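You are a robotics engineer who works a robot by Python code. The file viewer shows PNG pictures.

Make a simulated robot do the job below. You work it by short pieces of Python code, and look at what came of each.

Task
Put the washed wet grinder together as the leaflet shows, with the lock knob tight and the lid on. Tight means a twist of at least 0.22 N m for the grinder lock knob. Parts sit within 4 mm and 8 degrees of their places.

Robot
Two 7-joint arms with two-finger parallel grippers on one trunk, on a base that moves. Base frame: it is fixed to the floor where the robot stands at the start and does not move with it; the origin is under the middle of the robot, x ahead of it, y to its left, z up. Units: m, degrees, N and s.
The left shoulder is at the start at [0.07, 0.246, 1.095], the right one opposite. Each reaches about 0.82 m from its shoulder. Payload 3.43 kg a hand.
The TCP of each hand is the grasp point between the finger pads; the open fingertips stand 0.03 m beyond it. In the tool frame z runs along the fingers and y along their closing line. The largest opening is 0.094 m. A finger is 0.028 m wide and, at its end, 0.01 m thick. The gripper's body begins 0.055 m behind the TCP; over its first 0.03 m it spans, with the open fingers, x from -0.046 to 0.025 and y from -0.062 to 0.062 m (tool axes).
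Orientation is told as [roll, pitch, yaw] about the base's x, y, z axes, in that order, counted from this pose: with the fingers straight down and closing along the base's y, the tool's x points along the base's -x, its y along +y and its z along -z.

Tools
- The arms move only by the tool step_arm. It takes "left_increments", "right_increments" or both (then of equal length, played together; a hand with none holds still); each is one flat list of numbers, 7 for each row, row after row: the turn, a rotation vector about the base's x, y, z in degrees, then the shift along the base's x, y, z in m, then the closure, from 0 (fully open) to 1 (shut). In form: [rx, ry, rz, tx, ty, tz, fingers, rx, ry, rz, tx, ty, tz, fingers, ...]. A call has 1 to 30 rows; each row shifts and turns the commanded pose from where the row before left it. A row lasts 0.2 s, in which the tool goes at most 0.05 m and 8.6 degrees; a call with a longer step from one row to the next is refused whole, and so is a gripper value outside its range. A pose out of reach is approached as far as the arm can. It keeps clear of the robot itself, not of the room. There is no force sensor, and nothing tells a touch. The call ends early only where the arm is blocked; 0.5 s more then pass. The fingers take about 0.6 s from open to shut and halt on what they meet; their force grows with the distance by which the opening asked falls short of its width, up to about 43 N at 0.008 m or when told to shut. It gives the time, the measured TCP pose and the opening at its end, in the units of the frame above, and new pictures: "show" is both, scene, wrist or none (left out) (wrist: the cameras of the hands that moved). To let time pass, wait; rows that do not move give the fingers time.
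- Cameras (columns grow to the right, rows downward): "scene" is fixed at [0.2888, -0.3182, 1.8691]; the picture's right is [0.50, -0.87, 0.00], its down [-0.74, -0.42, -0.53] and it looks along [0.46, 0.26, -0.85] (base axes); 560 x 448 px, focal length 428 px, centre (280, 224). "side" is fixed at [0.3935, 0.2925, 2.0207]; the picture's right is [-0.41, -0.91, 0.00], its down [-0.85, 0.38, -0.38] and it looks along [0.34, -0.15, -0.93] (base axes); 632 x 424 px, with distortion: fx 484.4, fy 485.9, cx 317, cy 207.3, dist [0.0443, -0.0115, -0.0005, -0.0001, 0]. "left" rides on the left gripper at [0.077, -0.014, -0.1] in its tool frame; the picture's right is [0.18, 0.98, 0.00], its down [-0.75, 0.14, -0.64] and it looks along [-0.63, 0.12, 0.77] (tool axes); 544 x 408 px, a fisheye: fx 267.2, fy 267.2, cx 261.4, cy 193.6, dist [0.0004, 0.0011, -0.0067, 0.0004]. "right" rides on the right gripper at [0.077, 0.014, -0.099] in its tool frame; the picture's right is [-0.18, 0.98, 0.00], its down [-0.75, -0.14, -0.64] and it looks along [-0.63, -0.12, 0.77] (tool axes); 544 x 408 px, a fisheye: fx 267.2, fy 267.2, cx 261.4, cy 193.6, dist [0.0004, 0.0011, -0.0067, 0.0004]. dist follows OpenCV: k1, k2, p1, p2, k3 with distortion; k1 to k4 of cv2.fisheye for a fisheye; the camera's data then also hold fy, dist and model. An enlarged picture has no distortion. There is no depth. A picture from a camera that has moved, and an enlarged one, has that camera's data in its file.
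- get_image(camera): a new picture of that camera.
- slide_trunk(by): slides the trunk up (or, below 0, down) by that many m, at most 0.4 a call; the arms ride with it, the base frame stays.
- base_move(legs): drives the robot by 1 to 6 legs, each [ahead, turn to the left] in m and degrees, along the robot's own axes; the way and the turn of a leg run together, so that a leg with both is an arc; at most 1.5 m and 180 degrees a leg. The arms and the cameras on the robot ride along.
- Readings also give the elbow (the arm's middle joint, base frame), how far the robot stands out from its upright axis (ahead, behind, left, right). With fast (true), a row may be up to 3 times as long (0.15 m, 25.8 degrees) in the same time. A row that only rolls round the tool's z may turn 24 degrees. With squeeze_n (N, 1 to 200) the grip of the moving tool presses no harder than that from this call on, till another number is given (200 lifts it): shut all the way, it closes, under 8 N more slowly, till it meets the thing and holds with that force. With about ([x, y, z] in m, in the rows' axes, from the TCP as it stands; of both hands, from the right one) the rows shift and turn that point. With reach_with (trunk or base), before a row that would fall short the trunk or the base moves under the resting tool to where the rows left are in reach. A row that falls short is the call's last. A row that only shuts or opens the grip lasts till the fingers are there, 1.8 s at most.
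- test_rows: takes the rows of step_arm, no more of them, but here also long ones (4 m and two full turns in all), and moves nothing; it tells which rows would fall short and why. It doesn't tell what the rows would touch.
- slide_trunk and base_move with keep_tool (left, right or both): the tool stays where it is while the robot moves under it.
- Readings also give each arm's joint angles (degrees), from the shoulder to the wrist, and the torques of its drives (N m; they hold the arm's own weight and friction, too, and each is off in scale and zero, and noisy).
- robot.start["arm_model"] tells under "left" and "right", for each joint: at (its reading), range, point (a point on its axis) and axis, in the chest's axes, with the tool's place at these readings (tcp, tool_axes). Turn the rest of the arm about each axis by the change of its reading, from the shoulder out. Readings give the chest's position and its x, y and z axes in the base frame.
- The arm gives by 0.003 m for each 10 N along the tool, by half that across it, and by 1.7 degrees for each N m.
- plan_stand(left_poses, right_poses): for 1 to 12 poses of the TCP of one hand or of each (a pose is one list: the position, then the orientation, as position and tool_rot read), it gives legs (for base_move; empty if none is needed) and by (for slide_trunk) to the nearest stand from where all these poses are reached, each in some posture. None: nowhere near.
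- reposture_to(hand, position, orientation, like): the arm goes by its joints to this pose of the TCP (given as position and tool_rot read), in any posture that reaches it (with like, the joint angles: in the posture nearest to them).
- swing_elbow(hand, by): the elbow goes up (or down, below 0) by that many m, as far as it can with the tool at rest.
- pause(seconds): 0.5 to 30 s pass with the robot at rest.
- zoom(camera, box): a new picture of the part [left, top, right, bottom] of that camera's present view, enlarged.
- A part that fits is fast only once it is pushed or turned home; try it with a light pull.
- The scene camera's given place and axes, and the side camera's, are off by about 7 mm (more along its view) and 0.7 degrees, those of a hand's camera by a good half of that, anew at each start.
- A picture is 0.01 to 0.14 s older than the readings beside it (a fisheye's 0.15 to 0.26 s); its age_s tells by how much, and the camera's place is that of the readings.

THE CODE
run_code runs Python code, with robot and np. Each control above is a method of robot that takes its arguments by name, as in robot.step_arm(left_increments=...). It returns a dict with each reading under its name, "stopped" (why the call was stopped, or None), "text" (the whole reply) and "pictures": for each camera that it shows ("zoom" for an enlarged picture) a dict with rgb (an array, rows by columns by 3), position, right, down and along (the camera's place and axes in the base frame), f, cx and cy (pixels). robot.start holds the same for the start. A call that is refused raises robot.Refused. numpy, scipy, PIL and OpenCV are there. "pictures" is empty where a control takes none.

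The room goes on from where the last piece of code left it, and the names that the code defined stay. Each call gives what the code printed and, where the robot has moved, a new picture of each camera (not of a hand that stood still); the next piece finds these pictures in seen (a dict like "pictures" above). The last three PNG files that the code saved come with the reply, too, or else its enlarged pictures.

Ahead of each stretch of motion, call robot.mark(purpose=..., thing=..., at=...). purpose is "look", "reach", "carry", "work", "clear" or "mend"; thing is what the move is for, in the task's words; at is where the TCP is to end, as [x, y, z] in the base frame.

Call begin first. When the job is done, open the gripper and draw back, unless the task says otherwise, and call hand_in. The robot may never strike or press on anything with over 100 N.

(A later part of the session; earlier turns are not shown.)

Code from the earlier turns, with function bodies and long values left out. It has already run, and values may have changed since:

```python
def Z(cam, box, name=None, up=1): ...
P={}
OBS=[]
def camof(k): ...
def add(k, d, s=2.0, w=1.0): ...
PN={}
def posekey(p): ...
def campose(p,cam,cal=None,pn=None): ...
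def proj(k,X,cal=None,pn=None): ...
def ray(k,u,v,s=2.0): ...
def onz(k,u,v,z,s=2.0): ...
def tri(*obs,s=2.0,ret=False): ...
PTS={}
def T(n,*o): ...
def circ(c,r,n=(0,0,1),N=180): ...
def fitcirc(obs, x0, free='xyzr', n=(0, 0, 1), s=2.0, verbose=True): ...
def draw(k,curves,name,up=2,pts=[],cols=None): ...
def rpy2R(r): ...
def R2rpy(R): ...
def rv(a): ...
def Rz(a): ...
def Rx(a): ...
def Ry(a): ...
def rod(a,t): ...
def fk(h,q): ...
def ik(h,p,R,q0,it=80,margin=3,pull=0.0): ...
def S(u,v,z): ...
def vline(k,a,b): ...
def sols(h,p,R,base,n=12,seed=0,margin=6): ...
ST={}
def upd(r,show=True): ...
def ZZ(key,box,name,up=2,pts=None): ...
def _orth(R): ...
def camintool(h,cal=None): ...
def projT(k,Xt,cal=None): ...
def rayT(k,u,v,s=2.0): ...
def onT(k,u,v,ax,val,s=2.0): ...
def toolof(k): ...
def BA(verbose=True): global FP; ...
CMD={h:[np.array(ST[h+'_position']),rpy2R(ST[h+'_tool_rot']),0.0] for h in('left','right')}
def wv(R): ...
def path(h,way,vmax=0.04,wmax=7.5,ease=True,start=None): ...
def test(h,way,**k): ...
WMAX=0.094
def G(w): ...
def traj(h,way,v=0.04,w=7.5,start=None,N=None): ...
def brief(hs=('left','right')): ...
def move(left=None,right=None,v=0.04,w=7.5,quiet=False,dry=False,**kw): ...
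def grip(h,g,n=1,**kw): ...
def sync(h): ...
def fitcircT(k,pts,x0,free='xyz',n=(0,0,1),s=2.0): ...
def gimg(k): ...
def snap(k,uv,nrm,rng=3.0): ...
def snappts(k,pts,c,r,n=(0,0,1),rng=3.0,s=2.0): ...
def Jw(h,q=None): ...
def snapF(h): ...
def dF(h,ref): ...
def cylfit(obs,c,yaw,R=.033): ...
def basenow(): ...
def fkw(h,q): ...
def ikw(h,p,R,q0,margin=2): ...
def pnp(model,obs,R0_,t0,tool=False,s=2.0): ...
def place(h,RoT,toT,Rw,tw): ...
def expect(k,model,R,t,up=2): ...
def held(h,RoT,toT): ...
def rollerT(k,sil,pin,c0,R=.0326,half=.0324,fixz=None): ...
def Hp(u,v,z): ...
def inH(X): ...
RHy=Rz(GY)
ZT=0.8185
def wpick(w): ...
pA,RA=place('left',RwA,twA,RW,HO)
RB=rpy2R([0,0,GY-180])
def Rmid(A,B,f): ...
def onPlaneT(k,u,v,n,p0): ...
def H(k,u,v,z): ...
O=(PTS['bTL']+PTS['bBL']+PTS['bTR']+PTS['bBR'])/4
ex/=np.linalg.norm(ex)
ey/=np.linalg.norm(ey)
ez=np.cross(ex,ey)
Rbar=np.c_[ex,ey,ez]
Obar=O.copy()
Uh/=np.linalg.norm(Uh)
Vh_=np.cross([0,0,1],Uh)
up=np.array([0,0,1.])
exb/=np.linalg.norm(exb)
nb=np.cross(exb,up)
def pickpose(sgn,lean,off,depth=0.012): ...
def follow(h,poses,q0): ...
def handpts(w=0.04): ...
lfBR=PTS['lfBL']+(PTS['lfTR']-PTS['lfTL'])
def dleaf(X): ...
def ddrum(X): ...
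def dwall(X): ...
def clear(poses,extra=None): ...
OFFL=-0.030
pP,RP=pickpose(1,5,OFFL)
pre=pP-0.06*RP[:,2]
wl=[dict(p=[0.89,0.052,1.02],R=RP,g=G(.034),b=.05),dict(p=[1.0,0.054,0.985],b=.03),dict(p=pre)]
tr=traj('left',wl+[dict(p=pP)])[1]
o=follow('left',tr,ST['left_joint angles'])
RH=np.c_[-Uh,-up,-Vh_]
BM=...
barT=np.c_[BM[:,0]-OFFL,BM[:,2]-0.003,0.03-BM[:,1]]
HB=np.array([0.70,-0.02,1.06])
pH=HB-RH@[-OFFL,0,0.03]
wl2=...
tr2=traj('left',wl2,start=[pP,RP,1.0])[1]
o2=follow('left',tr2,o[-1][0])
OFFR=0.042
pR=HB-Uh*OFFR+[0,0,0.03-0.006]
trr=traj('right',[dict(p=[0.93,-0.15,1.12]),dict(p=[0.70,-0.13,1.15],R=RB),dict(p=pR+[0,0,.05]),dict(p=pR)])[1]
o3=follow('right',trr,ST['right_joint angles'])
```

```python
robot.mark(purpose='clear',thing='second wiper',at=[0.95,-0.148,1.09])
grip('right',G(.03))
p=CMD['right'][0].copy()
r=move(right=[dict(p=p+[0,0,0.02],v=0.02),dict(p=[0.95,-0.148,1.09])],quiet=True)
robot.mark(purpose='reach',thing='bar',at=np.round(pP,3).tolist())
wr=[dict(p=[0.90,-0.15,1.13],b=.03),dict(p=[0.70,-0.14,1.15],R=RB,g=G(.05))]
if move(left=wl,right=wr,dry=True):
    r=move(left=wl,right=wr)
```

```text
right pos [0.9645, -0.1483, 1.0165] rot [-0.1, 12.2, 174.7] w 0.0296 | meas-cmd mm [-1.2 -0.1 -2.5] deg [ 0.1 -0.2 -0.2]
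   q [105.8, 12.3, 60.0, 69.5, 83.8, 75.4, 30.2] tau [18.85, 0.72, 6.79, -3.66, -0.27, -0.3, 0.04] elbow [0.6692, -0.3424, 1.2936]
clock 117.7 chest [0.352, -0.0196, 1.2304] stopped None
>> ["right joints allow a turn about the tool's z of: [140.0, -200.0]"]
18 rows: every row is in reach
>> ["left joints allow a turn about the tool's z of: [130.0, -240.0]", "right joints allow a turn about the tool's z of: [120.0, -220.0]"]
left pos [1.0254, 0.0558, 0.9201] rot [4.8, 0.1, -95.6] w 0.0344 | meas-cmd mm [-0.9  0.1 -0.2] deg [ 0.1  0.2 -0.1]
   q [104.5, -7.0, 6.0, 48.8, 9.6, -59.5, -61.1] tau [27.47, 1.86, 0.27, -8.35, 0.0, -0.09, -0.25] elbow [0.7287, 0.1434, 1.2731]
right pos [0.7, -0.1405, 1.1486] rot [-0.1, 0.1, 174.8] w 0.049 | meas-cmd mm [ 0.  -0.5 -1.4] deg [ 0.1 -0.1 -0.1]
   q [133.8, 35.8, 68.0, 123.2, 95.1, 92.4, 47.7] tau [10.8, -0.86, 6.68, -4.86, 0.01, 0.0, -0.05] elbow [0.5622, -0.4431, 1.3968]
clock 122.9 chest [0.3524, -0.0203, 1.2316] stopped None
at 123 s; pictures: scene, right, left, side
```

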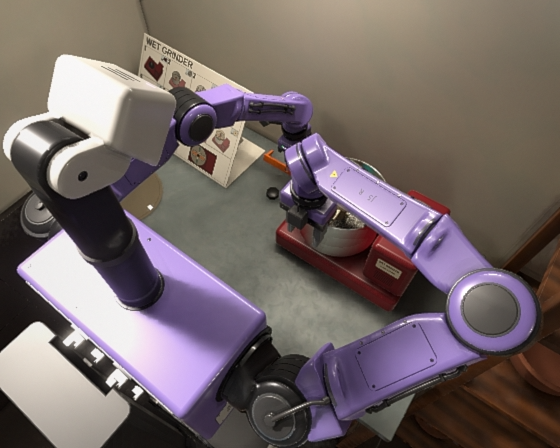

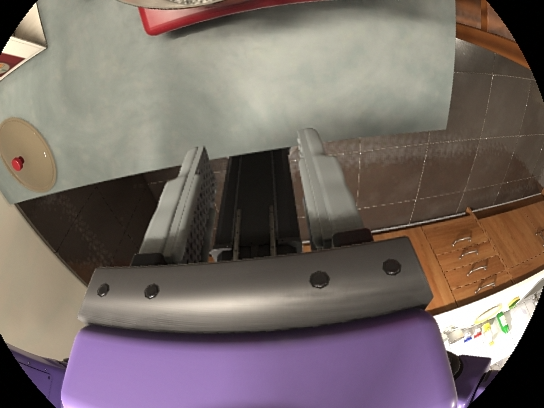

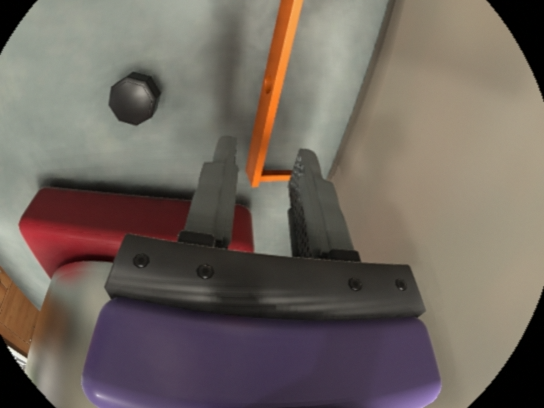

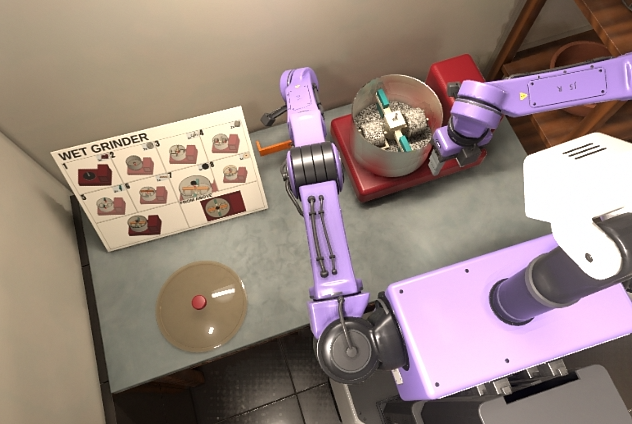

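```python
ZZ('r1_side',[355,80,435,160],'a.png',pts=['gFL','gFR','gNL','gNR','tip'])
ZZ('r1_left',[190,50,340,210],'b.png',pts=['bTR','bBR','bUR','hole','lgRi','lgRo','knob'])
ZZ('r1k_left',[95,60,175,140],'c.png',pts=['knob'])
```

```text
r1_side {'gFL': (523, 361), 'gFR': (683, 315), 'gNL': (587, 503), 'gNR': (750, 456), 'tip': (650, 350)}
r1_left {'bTR': (448, 966), 'bBR': (409, 866), 'bUR': (483, 967), 'hole': (539, 315), 'lgRi': (719, 882), 'lgRo': (707, 918)}
r1k_left {'knob': (531, 679)}
at 123 s; pictures: a.png, b.png, c.png
```

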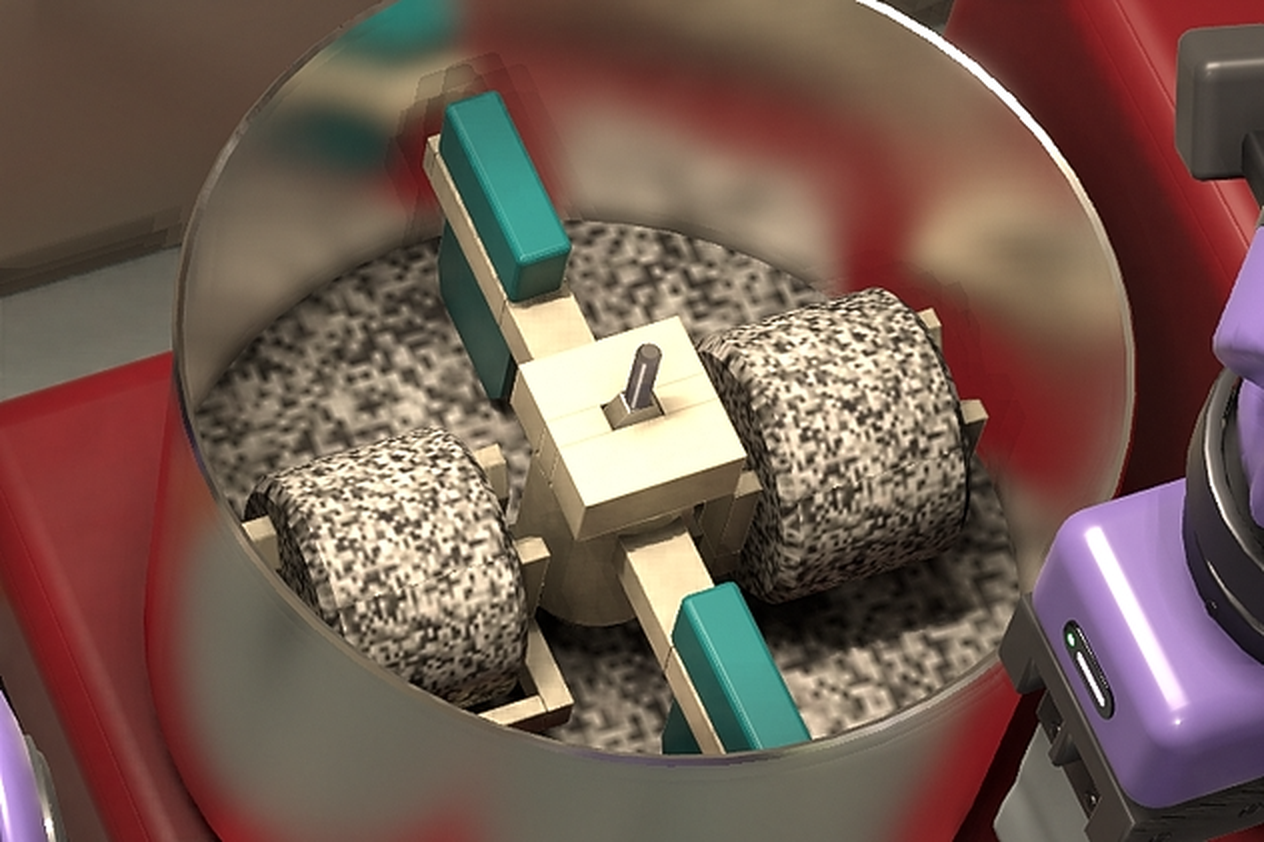

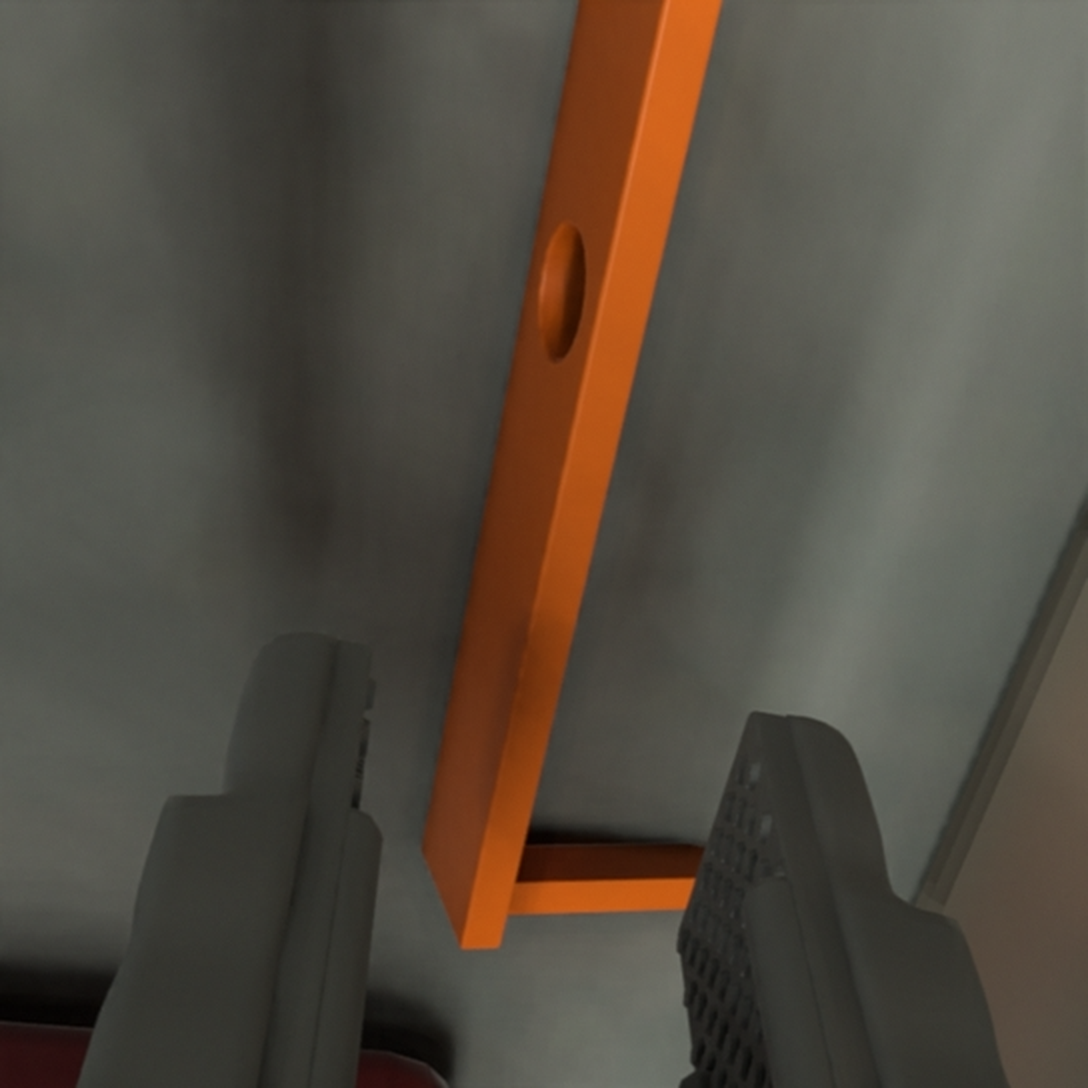

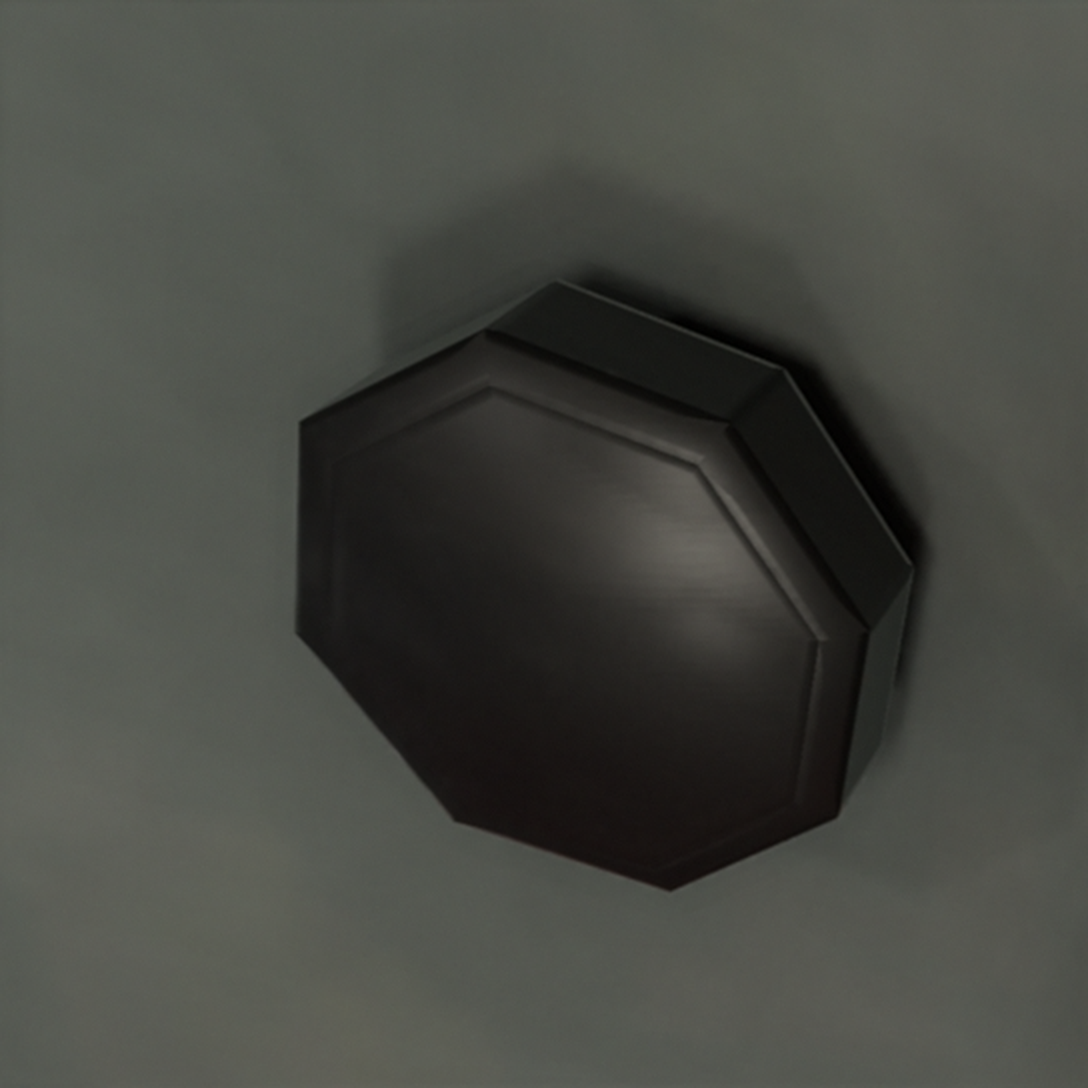

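```python
add('r1_left',{'bTR':(461,949),'bBR':(421,848),'bUR':(500,947),'hole':(562,291)})
kl={'k0':(486,330),'k1':(729,423),'k2':(868,629),'k3':(839,817),'k4':(670,891),'k5':(456,821),'k6':(295,633),'k7':(300,422)}
for n in ['bTR','bBR','bUR','hole']:
    o=[x for x in OBS if x[0]=='r1_left' and x[2]==n][0]
    print(n,np.round(1000*(onz('r1_left',o[3],o[4],PTS[n][2],s=1)-PTS[n]),1))
BA(verbose=['bTL','bBL','bTR','bBR','bUL','bUR','hole'])
print(PN[posekey(P['r1_left'])])
R_,p_=toolof('r1_left'); print(p_,ST['left_position'])
for n in ['bTR','bBR','bUR','hole','bTL','bUL']: print(n,np.round(1000*R_.T@(PTS[n]-p_),1))
for z in(0.843,0.845):
    K=np.array([onz('r1k_left',*kl[n],z) for n in kl]); print(K.mean(0),np.round(np.linalg.norm(K-K.mean(0),axis=1)*1000,1),np.round(np.degrees(np.arctan2(*(K-K.mean(0))[:,1::-1].T)),1))
```

```text
bTR [1.7 3.2 0. ]
bBR [1.6 3.5 0. ]
bUR [2.2 3.9 0. ]
hole [2.4 2.7 0. ]
scene [-3.8  2.2  7. ] [ 0.3   0.16 -0.56]  sd [1.3 1.3 1. ] [0.07 0.07 0.05]
side [-1.4  1.4 -0.6] [-0.21  0.17  0.14]  sd [1.7 1.8 1.1] [0.08 0.07 0.05]
left [-2.5 -4.3 -6.9] [ 0.15  0.16 -0.18]  sd [0.2 0.4 0.6] [0.09 0.08 0.06]
right [ 3.3 -4.   2.2] [-0.05  0.18 -0.09]  sd [0.2 0.3 0.6] [0.07 0.06 0.05]
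finger [0.0006 0.0136 0.0299] res 1.6
aNL [ 0.5379 -0.2594  0.8598] [0.4 0.4 0.8] max err 2.6 [('h_side', [0.6, 2.6])]
bBL [1.0373 0.1738 0.8193] [0.7 0.5 1.1] max err 0.7 []
bBR [ 1.0201 -0.0016  0.8191] [0.5 0.4 0.9] max err 0.9 []
bTL [1.0422 0.1732 0.8424] [0.6 0.5 0.9] max err 0.8 []
bTR [ 1.0249 -0.0023  0.8424] [0.5 0.4 0.8] max err 0.9 []
bUL [1.0475 0.1725 0.8416] [0.6 0.5 1. ] max err 0.5 []
bUR [ 1.0305 -0.0031  0.8409] [0.5 0.5 0.9] max err 0.5 []
hole [1.0309 0.0858 0.8313] [0.5 0.5 1. ] max err 0.9 []
[-0.0014 -0.0016  0.0007 -0.0013  0.0006  0.0002]
[1.0229 0.0562 0.9205] [1.0254, 0.0558, 0.9201]
bTR [-58.    1.1  78.5]
bBR [-57.8  -5.8 101.3]
bUR [-58.2   6.6  80.4]
hole [30.3 -2.6 89.3]
bTL [118.4   1.   78.4]
bUL [118.2   6.3  79.7]
[0.932  0.0757 0.843 ] [19.7 19.7 19.6 19.8 19.7 19.6 19.8 19.7] [  93.7   48.9    4.   -41.1  -86.4 -130.9 -176.1  138.7]
[0.9328 0.0765 0.845 ] [19.5 19.5 19.4 19.6 19.5 19.4 19.6 19.5] [  93.7   48.9    4.   -41.1  -86.4 -130.9 -176.1  138.7]
at 123 s; pictures: none, as the robot has not moved
```

```python
pP2=pP+RP@[0,0.002,0.0012]
ref=snapF('left')
r=move(left=[dict(p=pP2-0.012*RP[:,2],v=0.03,g=G(.028)),dict(p=pP2,v=0.012)],quiet=True)
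dF('left',ref); ref=snapF('left')
r=move(left=[dict(g=G(.012),n=1),dict(g=1.0,n=3)])
dF('left',ref)
ZZ('r2_left',[170,0,370,230],'a.png',pts=['bTR','bBR','bUR','hole','lgRi','lgRo'])
ZZ('r2_side',[240,105,345,190],'b.png',pts=['bBL','bTL','lgLo'])
```

```text
>> ["left joints allow a turn about the tool's z of: [120.0, -240.0]"]
   dtau [-0.62 -1.55  0.16 -0.5   0.06  0.04  0.  ] ext force change [-0.   0.8 -0.2]
>> ["left joints allow a turn about the tool's z of: [120.0, -240.0]"]
left pos [1.0332, 0.0542, 0.8597] rot [4.7, 0.1, -95.6] w 0.0046 | meas-cmd mm [-0.4 -0.8  0.2] deg [ 0.1  0.3 -0.1]
   q [90.0, -7.4, 5.3, 32.1, 9.2, -62.6, -60.5] tau [26.43, 0.13, 0.78, -8.76, 0.08, -0.05, -0.15] elbow [0.7302, 0.146, 1.2021]
clock 126.2 chest [0.352, -0.0203, 1.2316] stopped None
   dtau [-0.42 -0.18  0.35  0.09  0.02  0.    0.1 ] ext force change [0.2 0.4 0.4]
r2_left {'bBR': (409, 1033), 'hole': (511, 652), 'lgRi': (646, 1044), 'lgRo': (636, 1069)}
r2_side {'bBL': (315, 508), 'bTL': (302, 453), 'lgLo': (268, 358)}
at 126 s; pictures: scene, left, side, a.png, b.png
```

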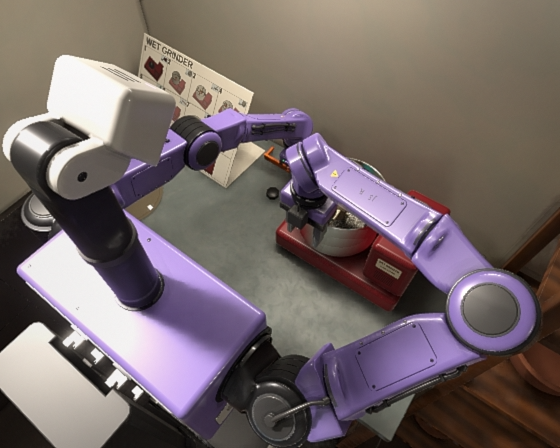

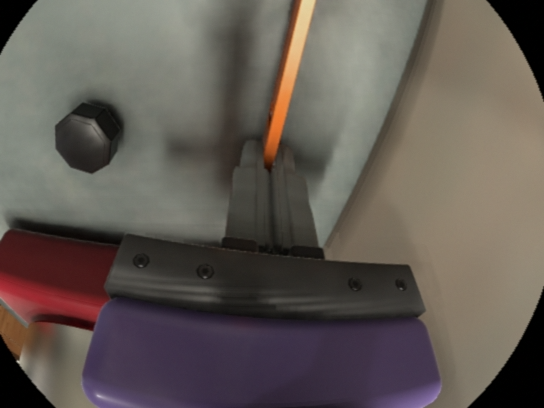

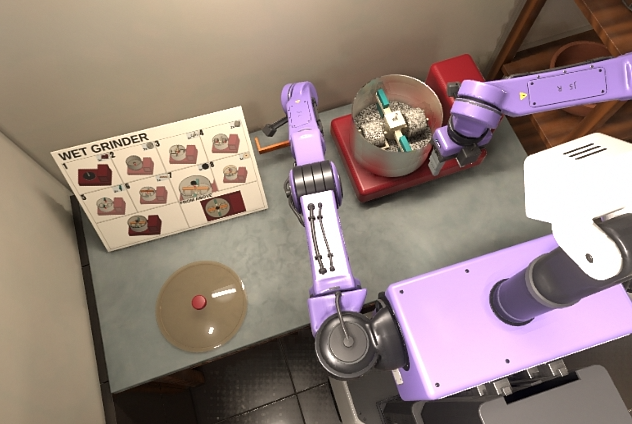

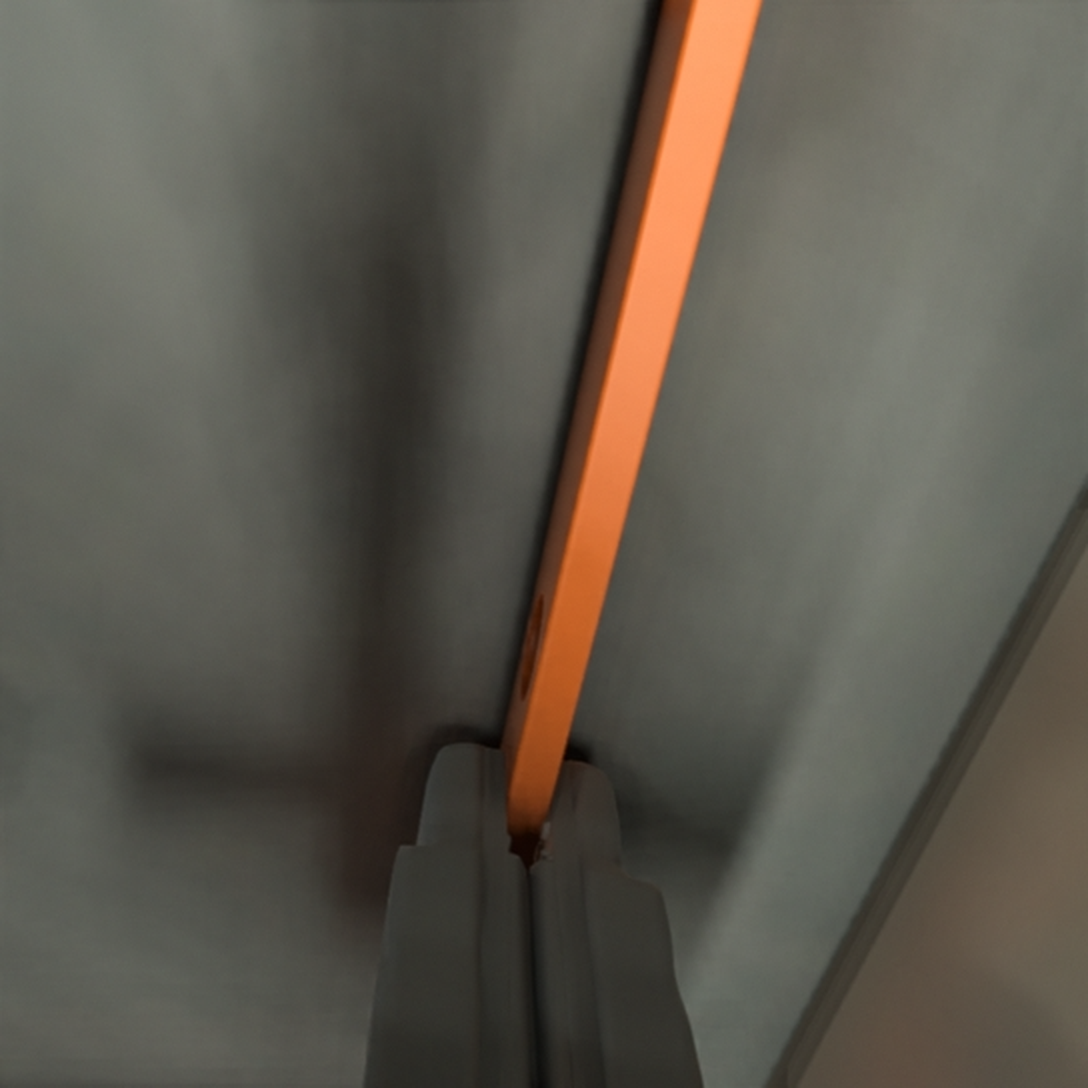

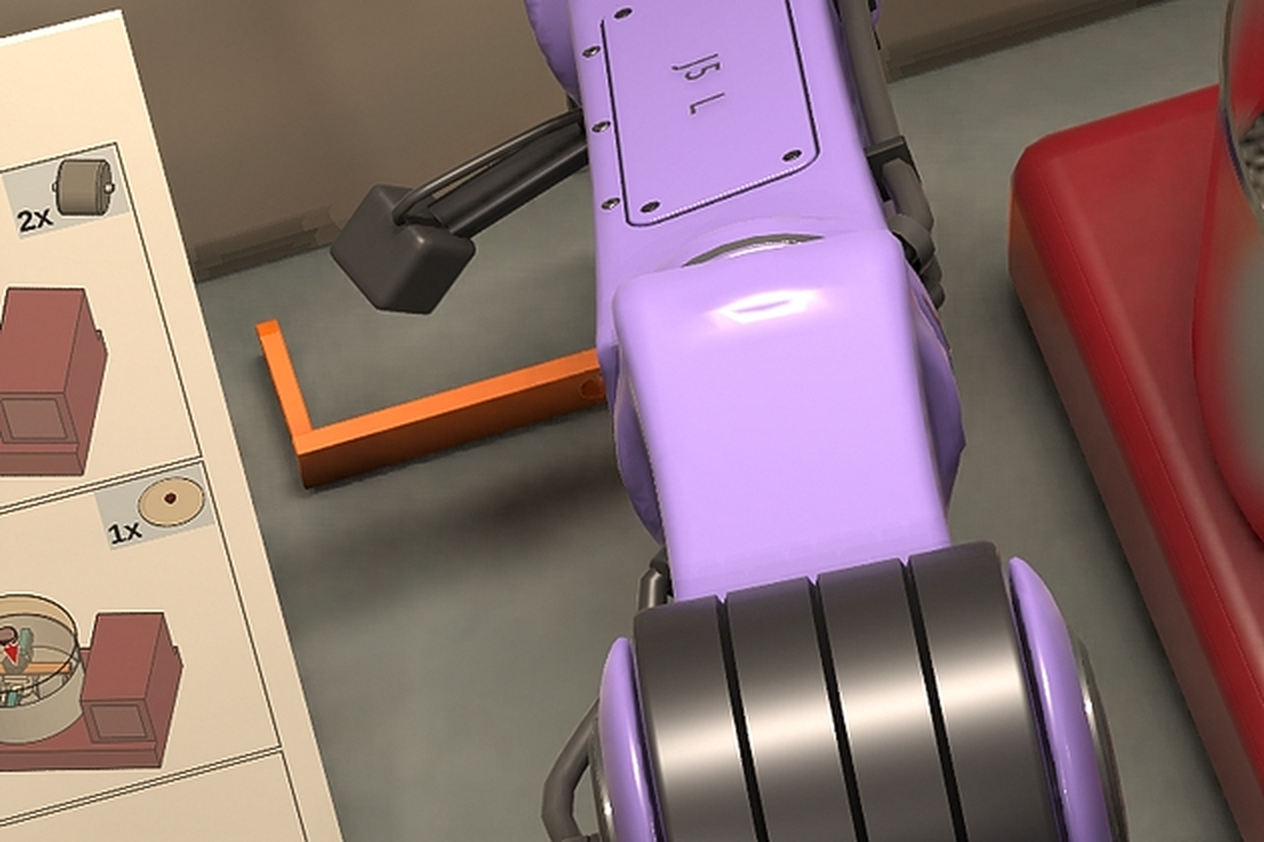

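```python
from scipy.spatial.distance import cdist
wl2=[dict(p=pP2-0.05*RP[:,2],b=.02,v=.025),dict(p=[0.93,0.06,0.99],b=.05),dict(p=[0.80,0.06,1.04],R=Rmid(RP,RH,.45),b=.05),dict(p=pH,R=RH)]
wr2=[dict(p=[0.69,-0.12,1.15],n=8,b=.02),dict(p=pR+[0,0,0.045],n=7)]
N=max(len(traj('left',wl2)[0]),len(traj('right',wr2)[0]))
a=traj('left',wl2,N=N)[1]; b=traj('right',wr2,N=N)[1]
print([int(1000*cdist(x[0]+np.r_[handpts(.005),barT]@x[1].T,y[0]+handpts(.05)@y[1].T).min()) for x,y in zip(a,b)])
robot.mark(purpose='carry',thing='bar',at=np.round(pH,3).tolist())
if move(left=wl2,right=wr2,dry=True):
    r=move(left=wl2,right=wr2)
```

```text
[248, 240, 227, 205, 175, 151, 142, 149, 158, 162, 159, 154, 150, 142, 134, 128, 115, 101, 85, 71, 62, 53, 45, 45]
23 rows: every row is in reach
>> ["left joints allow a turn about the tool's z of: [180.0, -230.0]", "right joints allow a turn about the tool's z of: [130.0, -240.0]"]
left pos [0.7321, 0.0081, 1.0603] rot [-89.9, -0.1, -5.3] w 0.0046 | meas-cmd mm [-0.4  0.9  0.3] deg [ 0.1 -0.1 -0.2]
   q [119.6, 50.7, 23.1, 124.6, 66.6, -57.6, -54.5] tau [14.24, -2.22, 7.77, 0.47, 0.34, -0.64, -0.17] elbow [0.6552, 0.4089, 1.3042]
right pos [0.6575, -0.017, 1.1288] rot [0.1, -0.2, 174.8] w 0.049 | meas-cmd mm [-0.7 -0.7 -0.2] deg [-0.1  0.2 -0.1]
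   q [128.2, 13.4, 77.3, 116.9, 98.2, 86.1, 67.4] tau [10.21, 2.66, 6.84, -4.89, 0.0, -0.14, 0.03] elbow [0.6181, -0.3401, 1.4039]
clock 131.2 chest [0.3517, -0.0203, 1.2312] stopped None
at 131 s; pictures: scene, right, left, side
```

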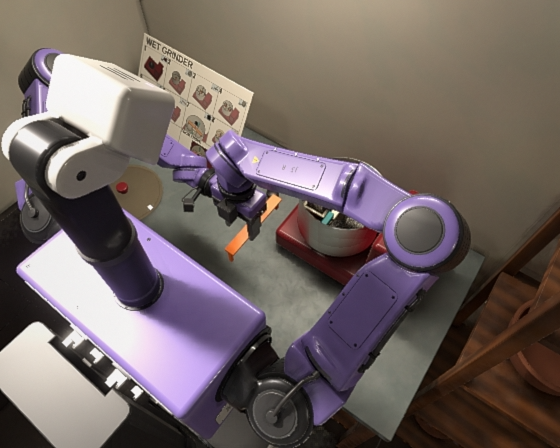

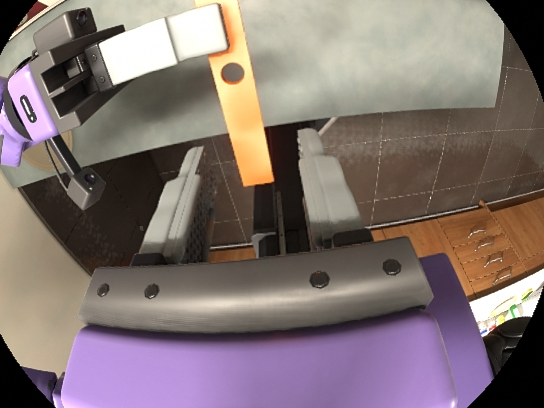

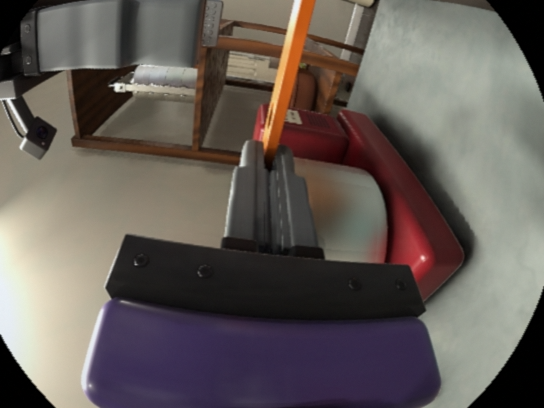

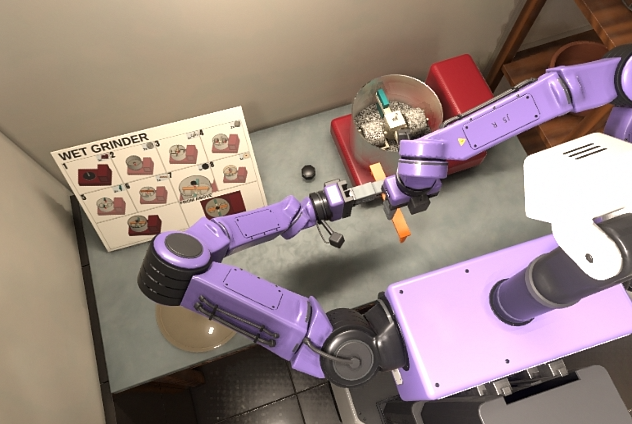

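```python
ZZ('r3_right',[170,0,350,200],'a.png',pts=[])
ZZ('r3_side',[335,155,445,250],'b.png',pts=[])
ZZ('r3_scene',[205,180,305,270],'c.png',pts=[])
BARM={'eAp':[-.088,.012,0],'eAm':[-.088,-.012,0],'eBp':[.088,.012,0],'eBm':[.088,-.012,0],'hole':[0,0,0],'uAp':[-.088,.012,-.006],'uAm':[-.088,-.012,-.006]}
BARM={k:np.array(v) for k,v in BARM.items()}
Rb0=np.c_[Uh,Vh_,up]
for k in('r3_right','r3_side','r3_scene'): expect(k,BARM,Rb0,HB+[0,0,.003])
```

```text
r3_right {}
r3_side {}
r3_scene {}
r3_right {'eAp': (512, 1015), 'eAm': (644, 995), 'eBp': (75, -635), 'eBm': (353, -729), 'hole': (463, 478), 'uAp': (513, 995), 'uAm': (641, 975)}
r3_side {'eAp': (737, 718), 'eAm': (831, 686), 'eBp': (461, 82), 'eBm': (550, 54), 'hole': (641, 375), 'uAp': (733, 726), 'uAm': (827, 694)}
r3_scene {'eAp': (275, 685), 'eAm': (363, 743), 'eBp': (757, 141), 'eBm': (842, 190), 'hole': (569, 428), 'uAp': (278, 698), 'uAm': (366, 756)}
at 131 s; pictures: a.png, b.png, c.png
```

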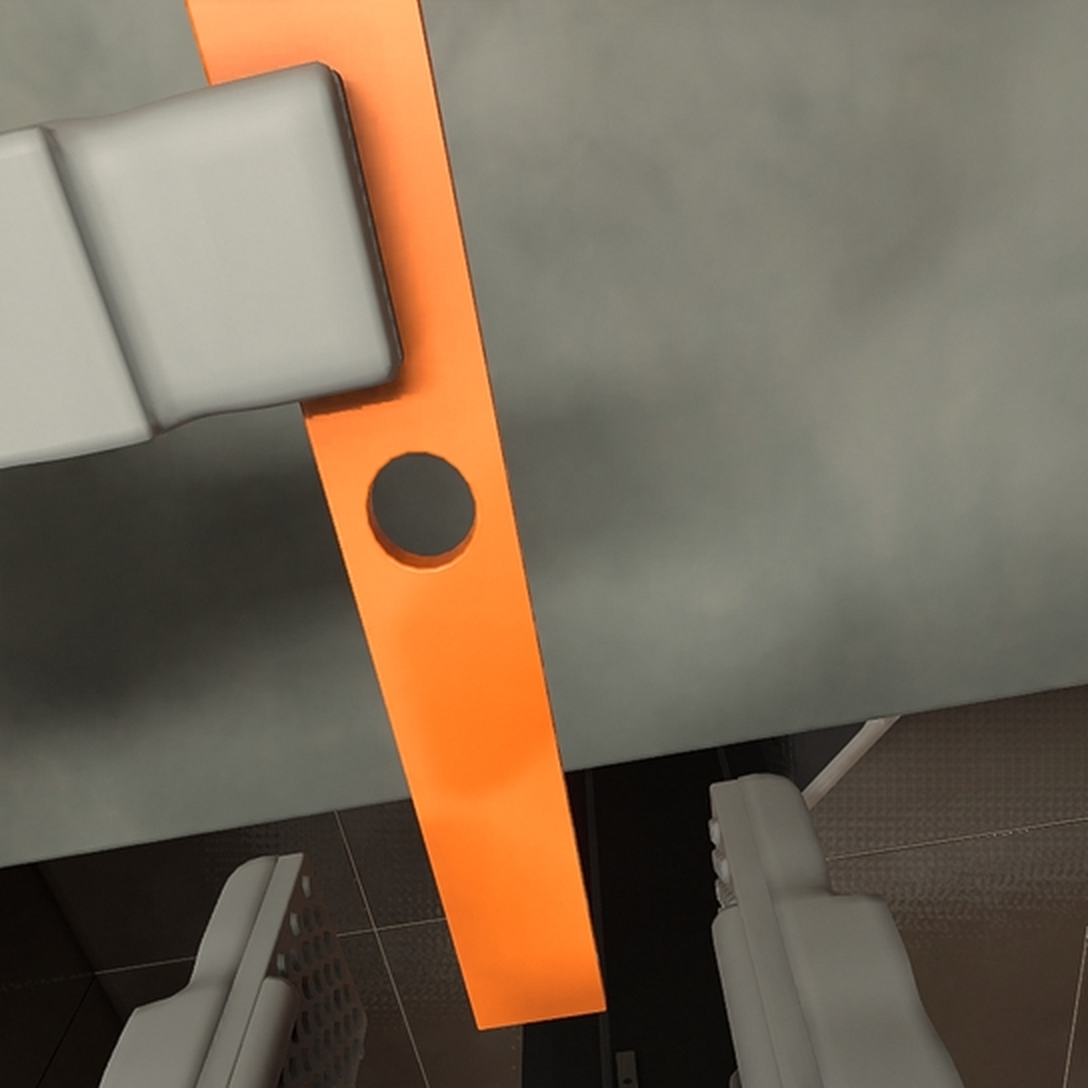

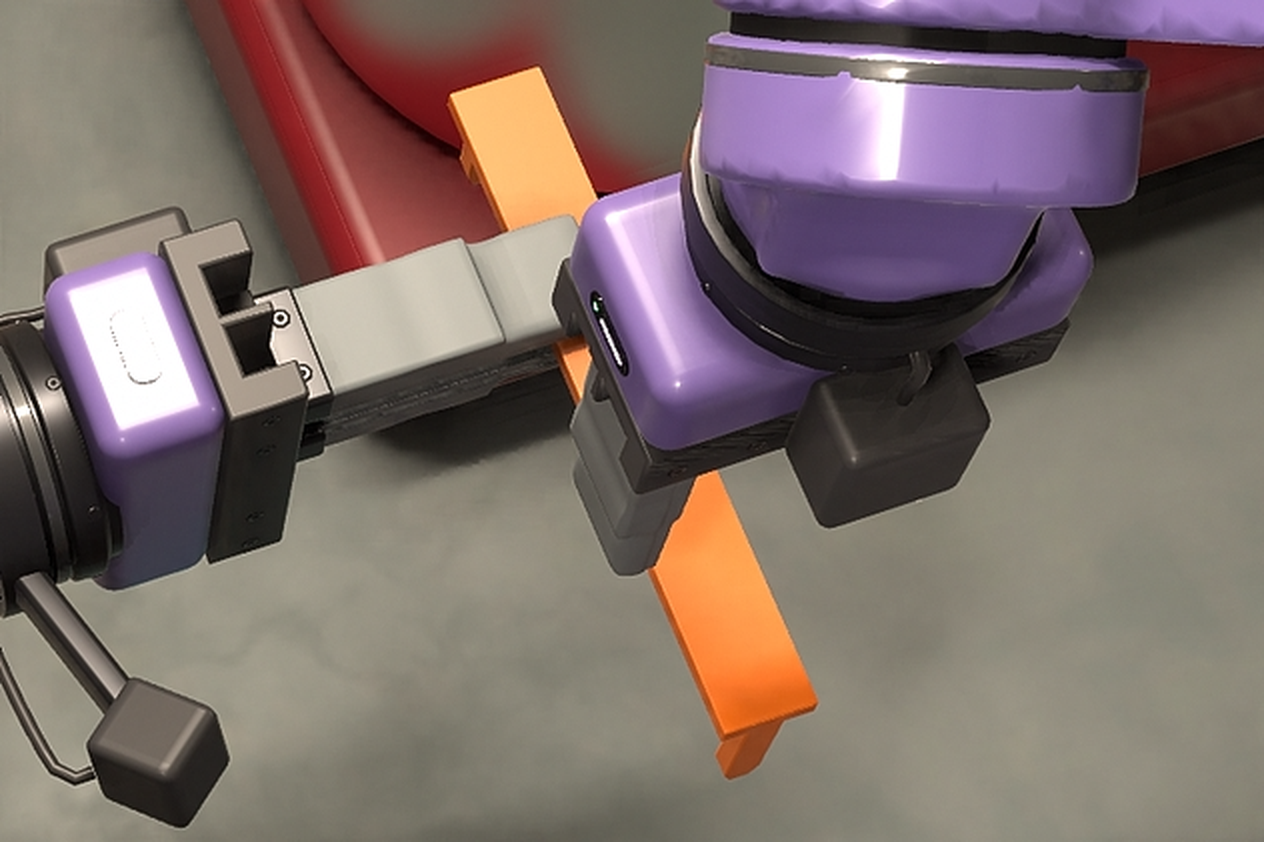

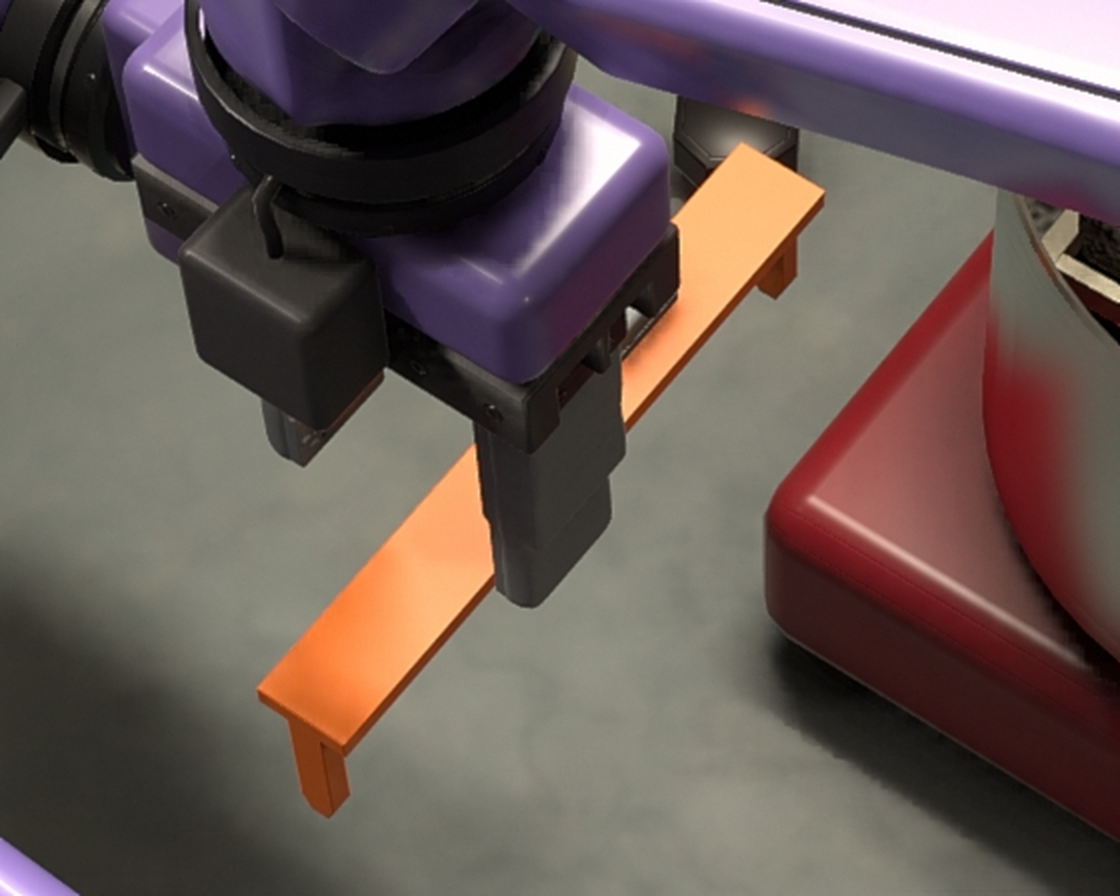

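```python
add('r3_right',{'x_eAp':(478,1030),'x_eAm':(606,1009),'x_hole':(422,511)})
add('r3_side',{'x_eAp':(724,732),'x_eAm':(818,701),'x_eBp':(447,96),'x_eBm':(540,66)})
add('r3_scene',{'x_eAp':(257,689),'x_eAm':(346,746),'x_eBp':(742,142),'x_eBm':(825,191)})
OBS[:]=[o for o in OBS if o[2]!='x_hole']
BA(verbose=['x_eAp','x_eAm','x_eBp','x_eBm'])
obs={'r3_right':{'eAp':(478,1030),'eAm':(606,1009),'hole':(422,511)},'r3_side':{'eAp':(724,732),'eAm':(818,701),'eBp':(447,96),'eBm':(540,66)},'r3_scene':{'eAp':(257,689),'eAm':(346,746),'eBp':(742,142),'eBm':(825,191)}}
Rb1,tb1=pnp(BARM,obs,Rb0,HB+[0,0,.003])
print(tb1,np.round(wv(Rb1@Rb0.T),2),'in UV',np.round(Rb0.T@wv(Rb1@Rb0.T),2))
R_,p_=toolof('r3_right'); print(p_,ST['right_position'])
print('hole in right tool',np.round(1000*R_.T@(tb1-p_),1),np.round(R_.T@Rb1,3))
for uv in[(187,0),(301,403),(478,1030),(419,0),(606,1009),(422,511)]: print(np.round(1000*onT('r3_right',*uv,2,(R_.T@(tb1-p_))[2]),1))
```

```text
scene [-4.4  1.6  6.7] [ 0.28  0.18 -0.55]  sd [1.3 1.3 1. ] [0.07 0.07 0.05]
side [-1.7  1.6 -1. ] [-0.21  0.17  0.14]  sd [1.6 1.7 1.1] [0.08 0.07 0.05]
left [-2.5 -4.3 -7.2] [ 0.15  0.17 -0.18]  sd [0.2 0.4 0.6] [0.09 0.08 0.06]
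right [ 3.3 -4.   1.9] [-0.05  0.19 -0.09]  sd [0.2 0.3 0.6] [0.07 0.06 0.05]
finger [0.0007 0.0137 0.0299] res 1.6
aNL [ 0.5378 -0.2592  0.8601] [0.4 0.4 0.8] max err 2.6 [('h_side', [0.6, 2.6])]
x_eAm [ 0.6097 -0.02    1.0609] [0.4 0.4 0.8] max err 0.2 []
x_eAp [0.6116 0.0038 1.0612] [0.4 0.4 0.8] max err 0.6 []
x_eBm [ 0.785  -0.036   1.0623] [0.5 0.4 0.9] max err 0.1 []
x_eBp [ 0.788  -0.0118  1.0605] [0.5 0.4 1. ] max err 0.7 []
pnp rms px 0.64 max 1.7
[ 0.6983 -0.0161  1.0616] [ 0.1  -0.37 -0.08] in UV [ 0.14 -0.36 -0.08]
[ 0.6569 -0.0192  1.1295] [0.6575, -0.017, 1.1288]
hole in right tool [40.9 -7.  67.9] [[ 1.    -0.001 -0.005]
 [-0.001 -1.     0.005]
 [-0.005 -0.005 -1.   ]]
[ 93.9 -18.3  67.9]
[ 56.  -18.4  67.9]
[-47.1 -19.   67.9]
[89.4  5.8 67.9]
[-46.5   4.9  67.9]
[40.9 -6.6 67.9]
at 131 s; pictures: none, as the robot has not moved
```

```python
pG=CMD['right'][0]+RB@np.array([-0.0011,-0.0068,0.0469])
print(pG)
robot.mark(purpose='reach',thing='bar',at=np.round(pG,3).tolist())
refL=snapF('left')
r=move(right=[dict(p=pG+[0,0,0.016],v=0.025,g=G(.042),b=.008),dict(p=pG,v=0.014)])
dF('left',refL)
ZZ('r4_right',[170,0,350,200],'a.png',pts=[])
ZZ('r4_left',[190,0,350,170],'b.png',pts=[])
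```

```text
[ 0.6577 -0.0094  1.0821]
>> ["right joints allow a turn about the tool's z of: [100.0, -240.0]"]
right pos [0.6566, -0.0113, 1.0818] rot [0.1, -0.3, 174.8] w 0.042 | meas-cmd mm [-1.1 -1.9 -0.3] deg [-0.1  0.3 -0.1]
   q [123.8, 10.2, 73.6, 117.8, 94.3, 80.1, 72.9] tau [10.98, 2.66, 6.61, -4.24, -0.14, -0.12, 0.02] elbow [0.6338, -0.3245, 1.3855]
clock 132.3 chest [0.3517, -0.0207, 1.2312] stopped None
   dtau [-0.16 -1.12 -0.95 -0.67 -0.03 -0.17 -0.12] ext force change [ 0.3 -4.1 -0.2]
r4_right {}
r4_left {}
at 132 s; pictures: scene, right, side, a.png, b.png
```

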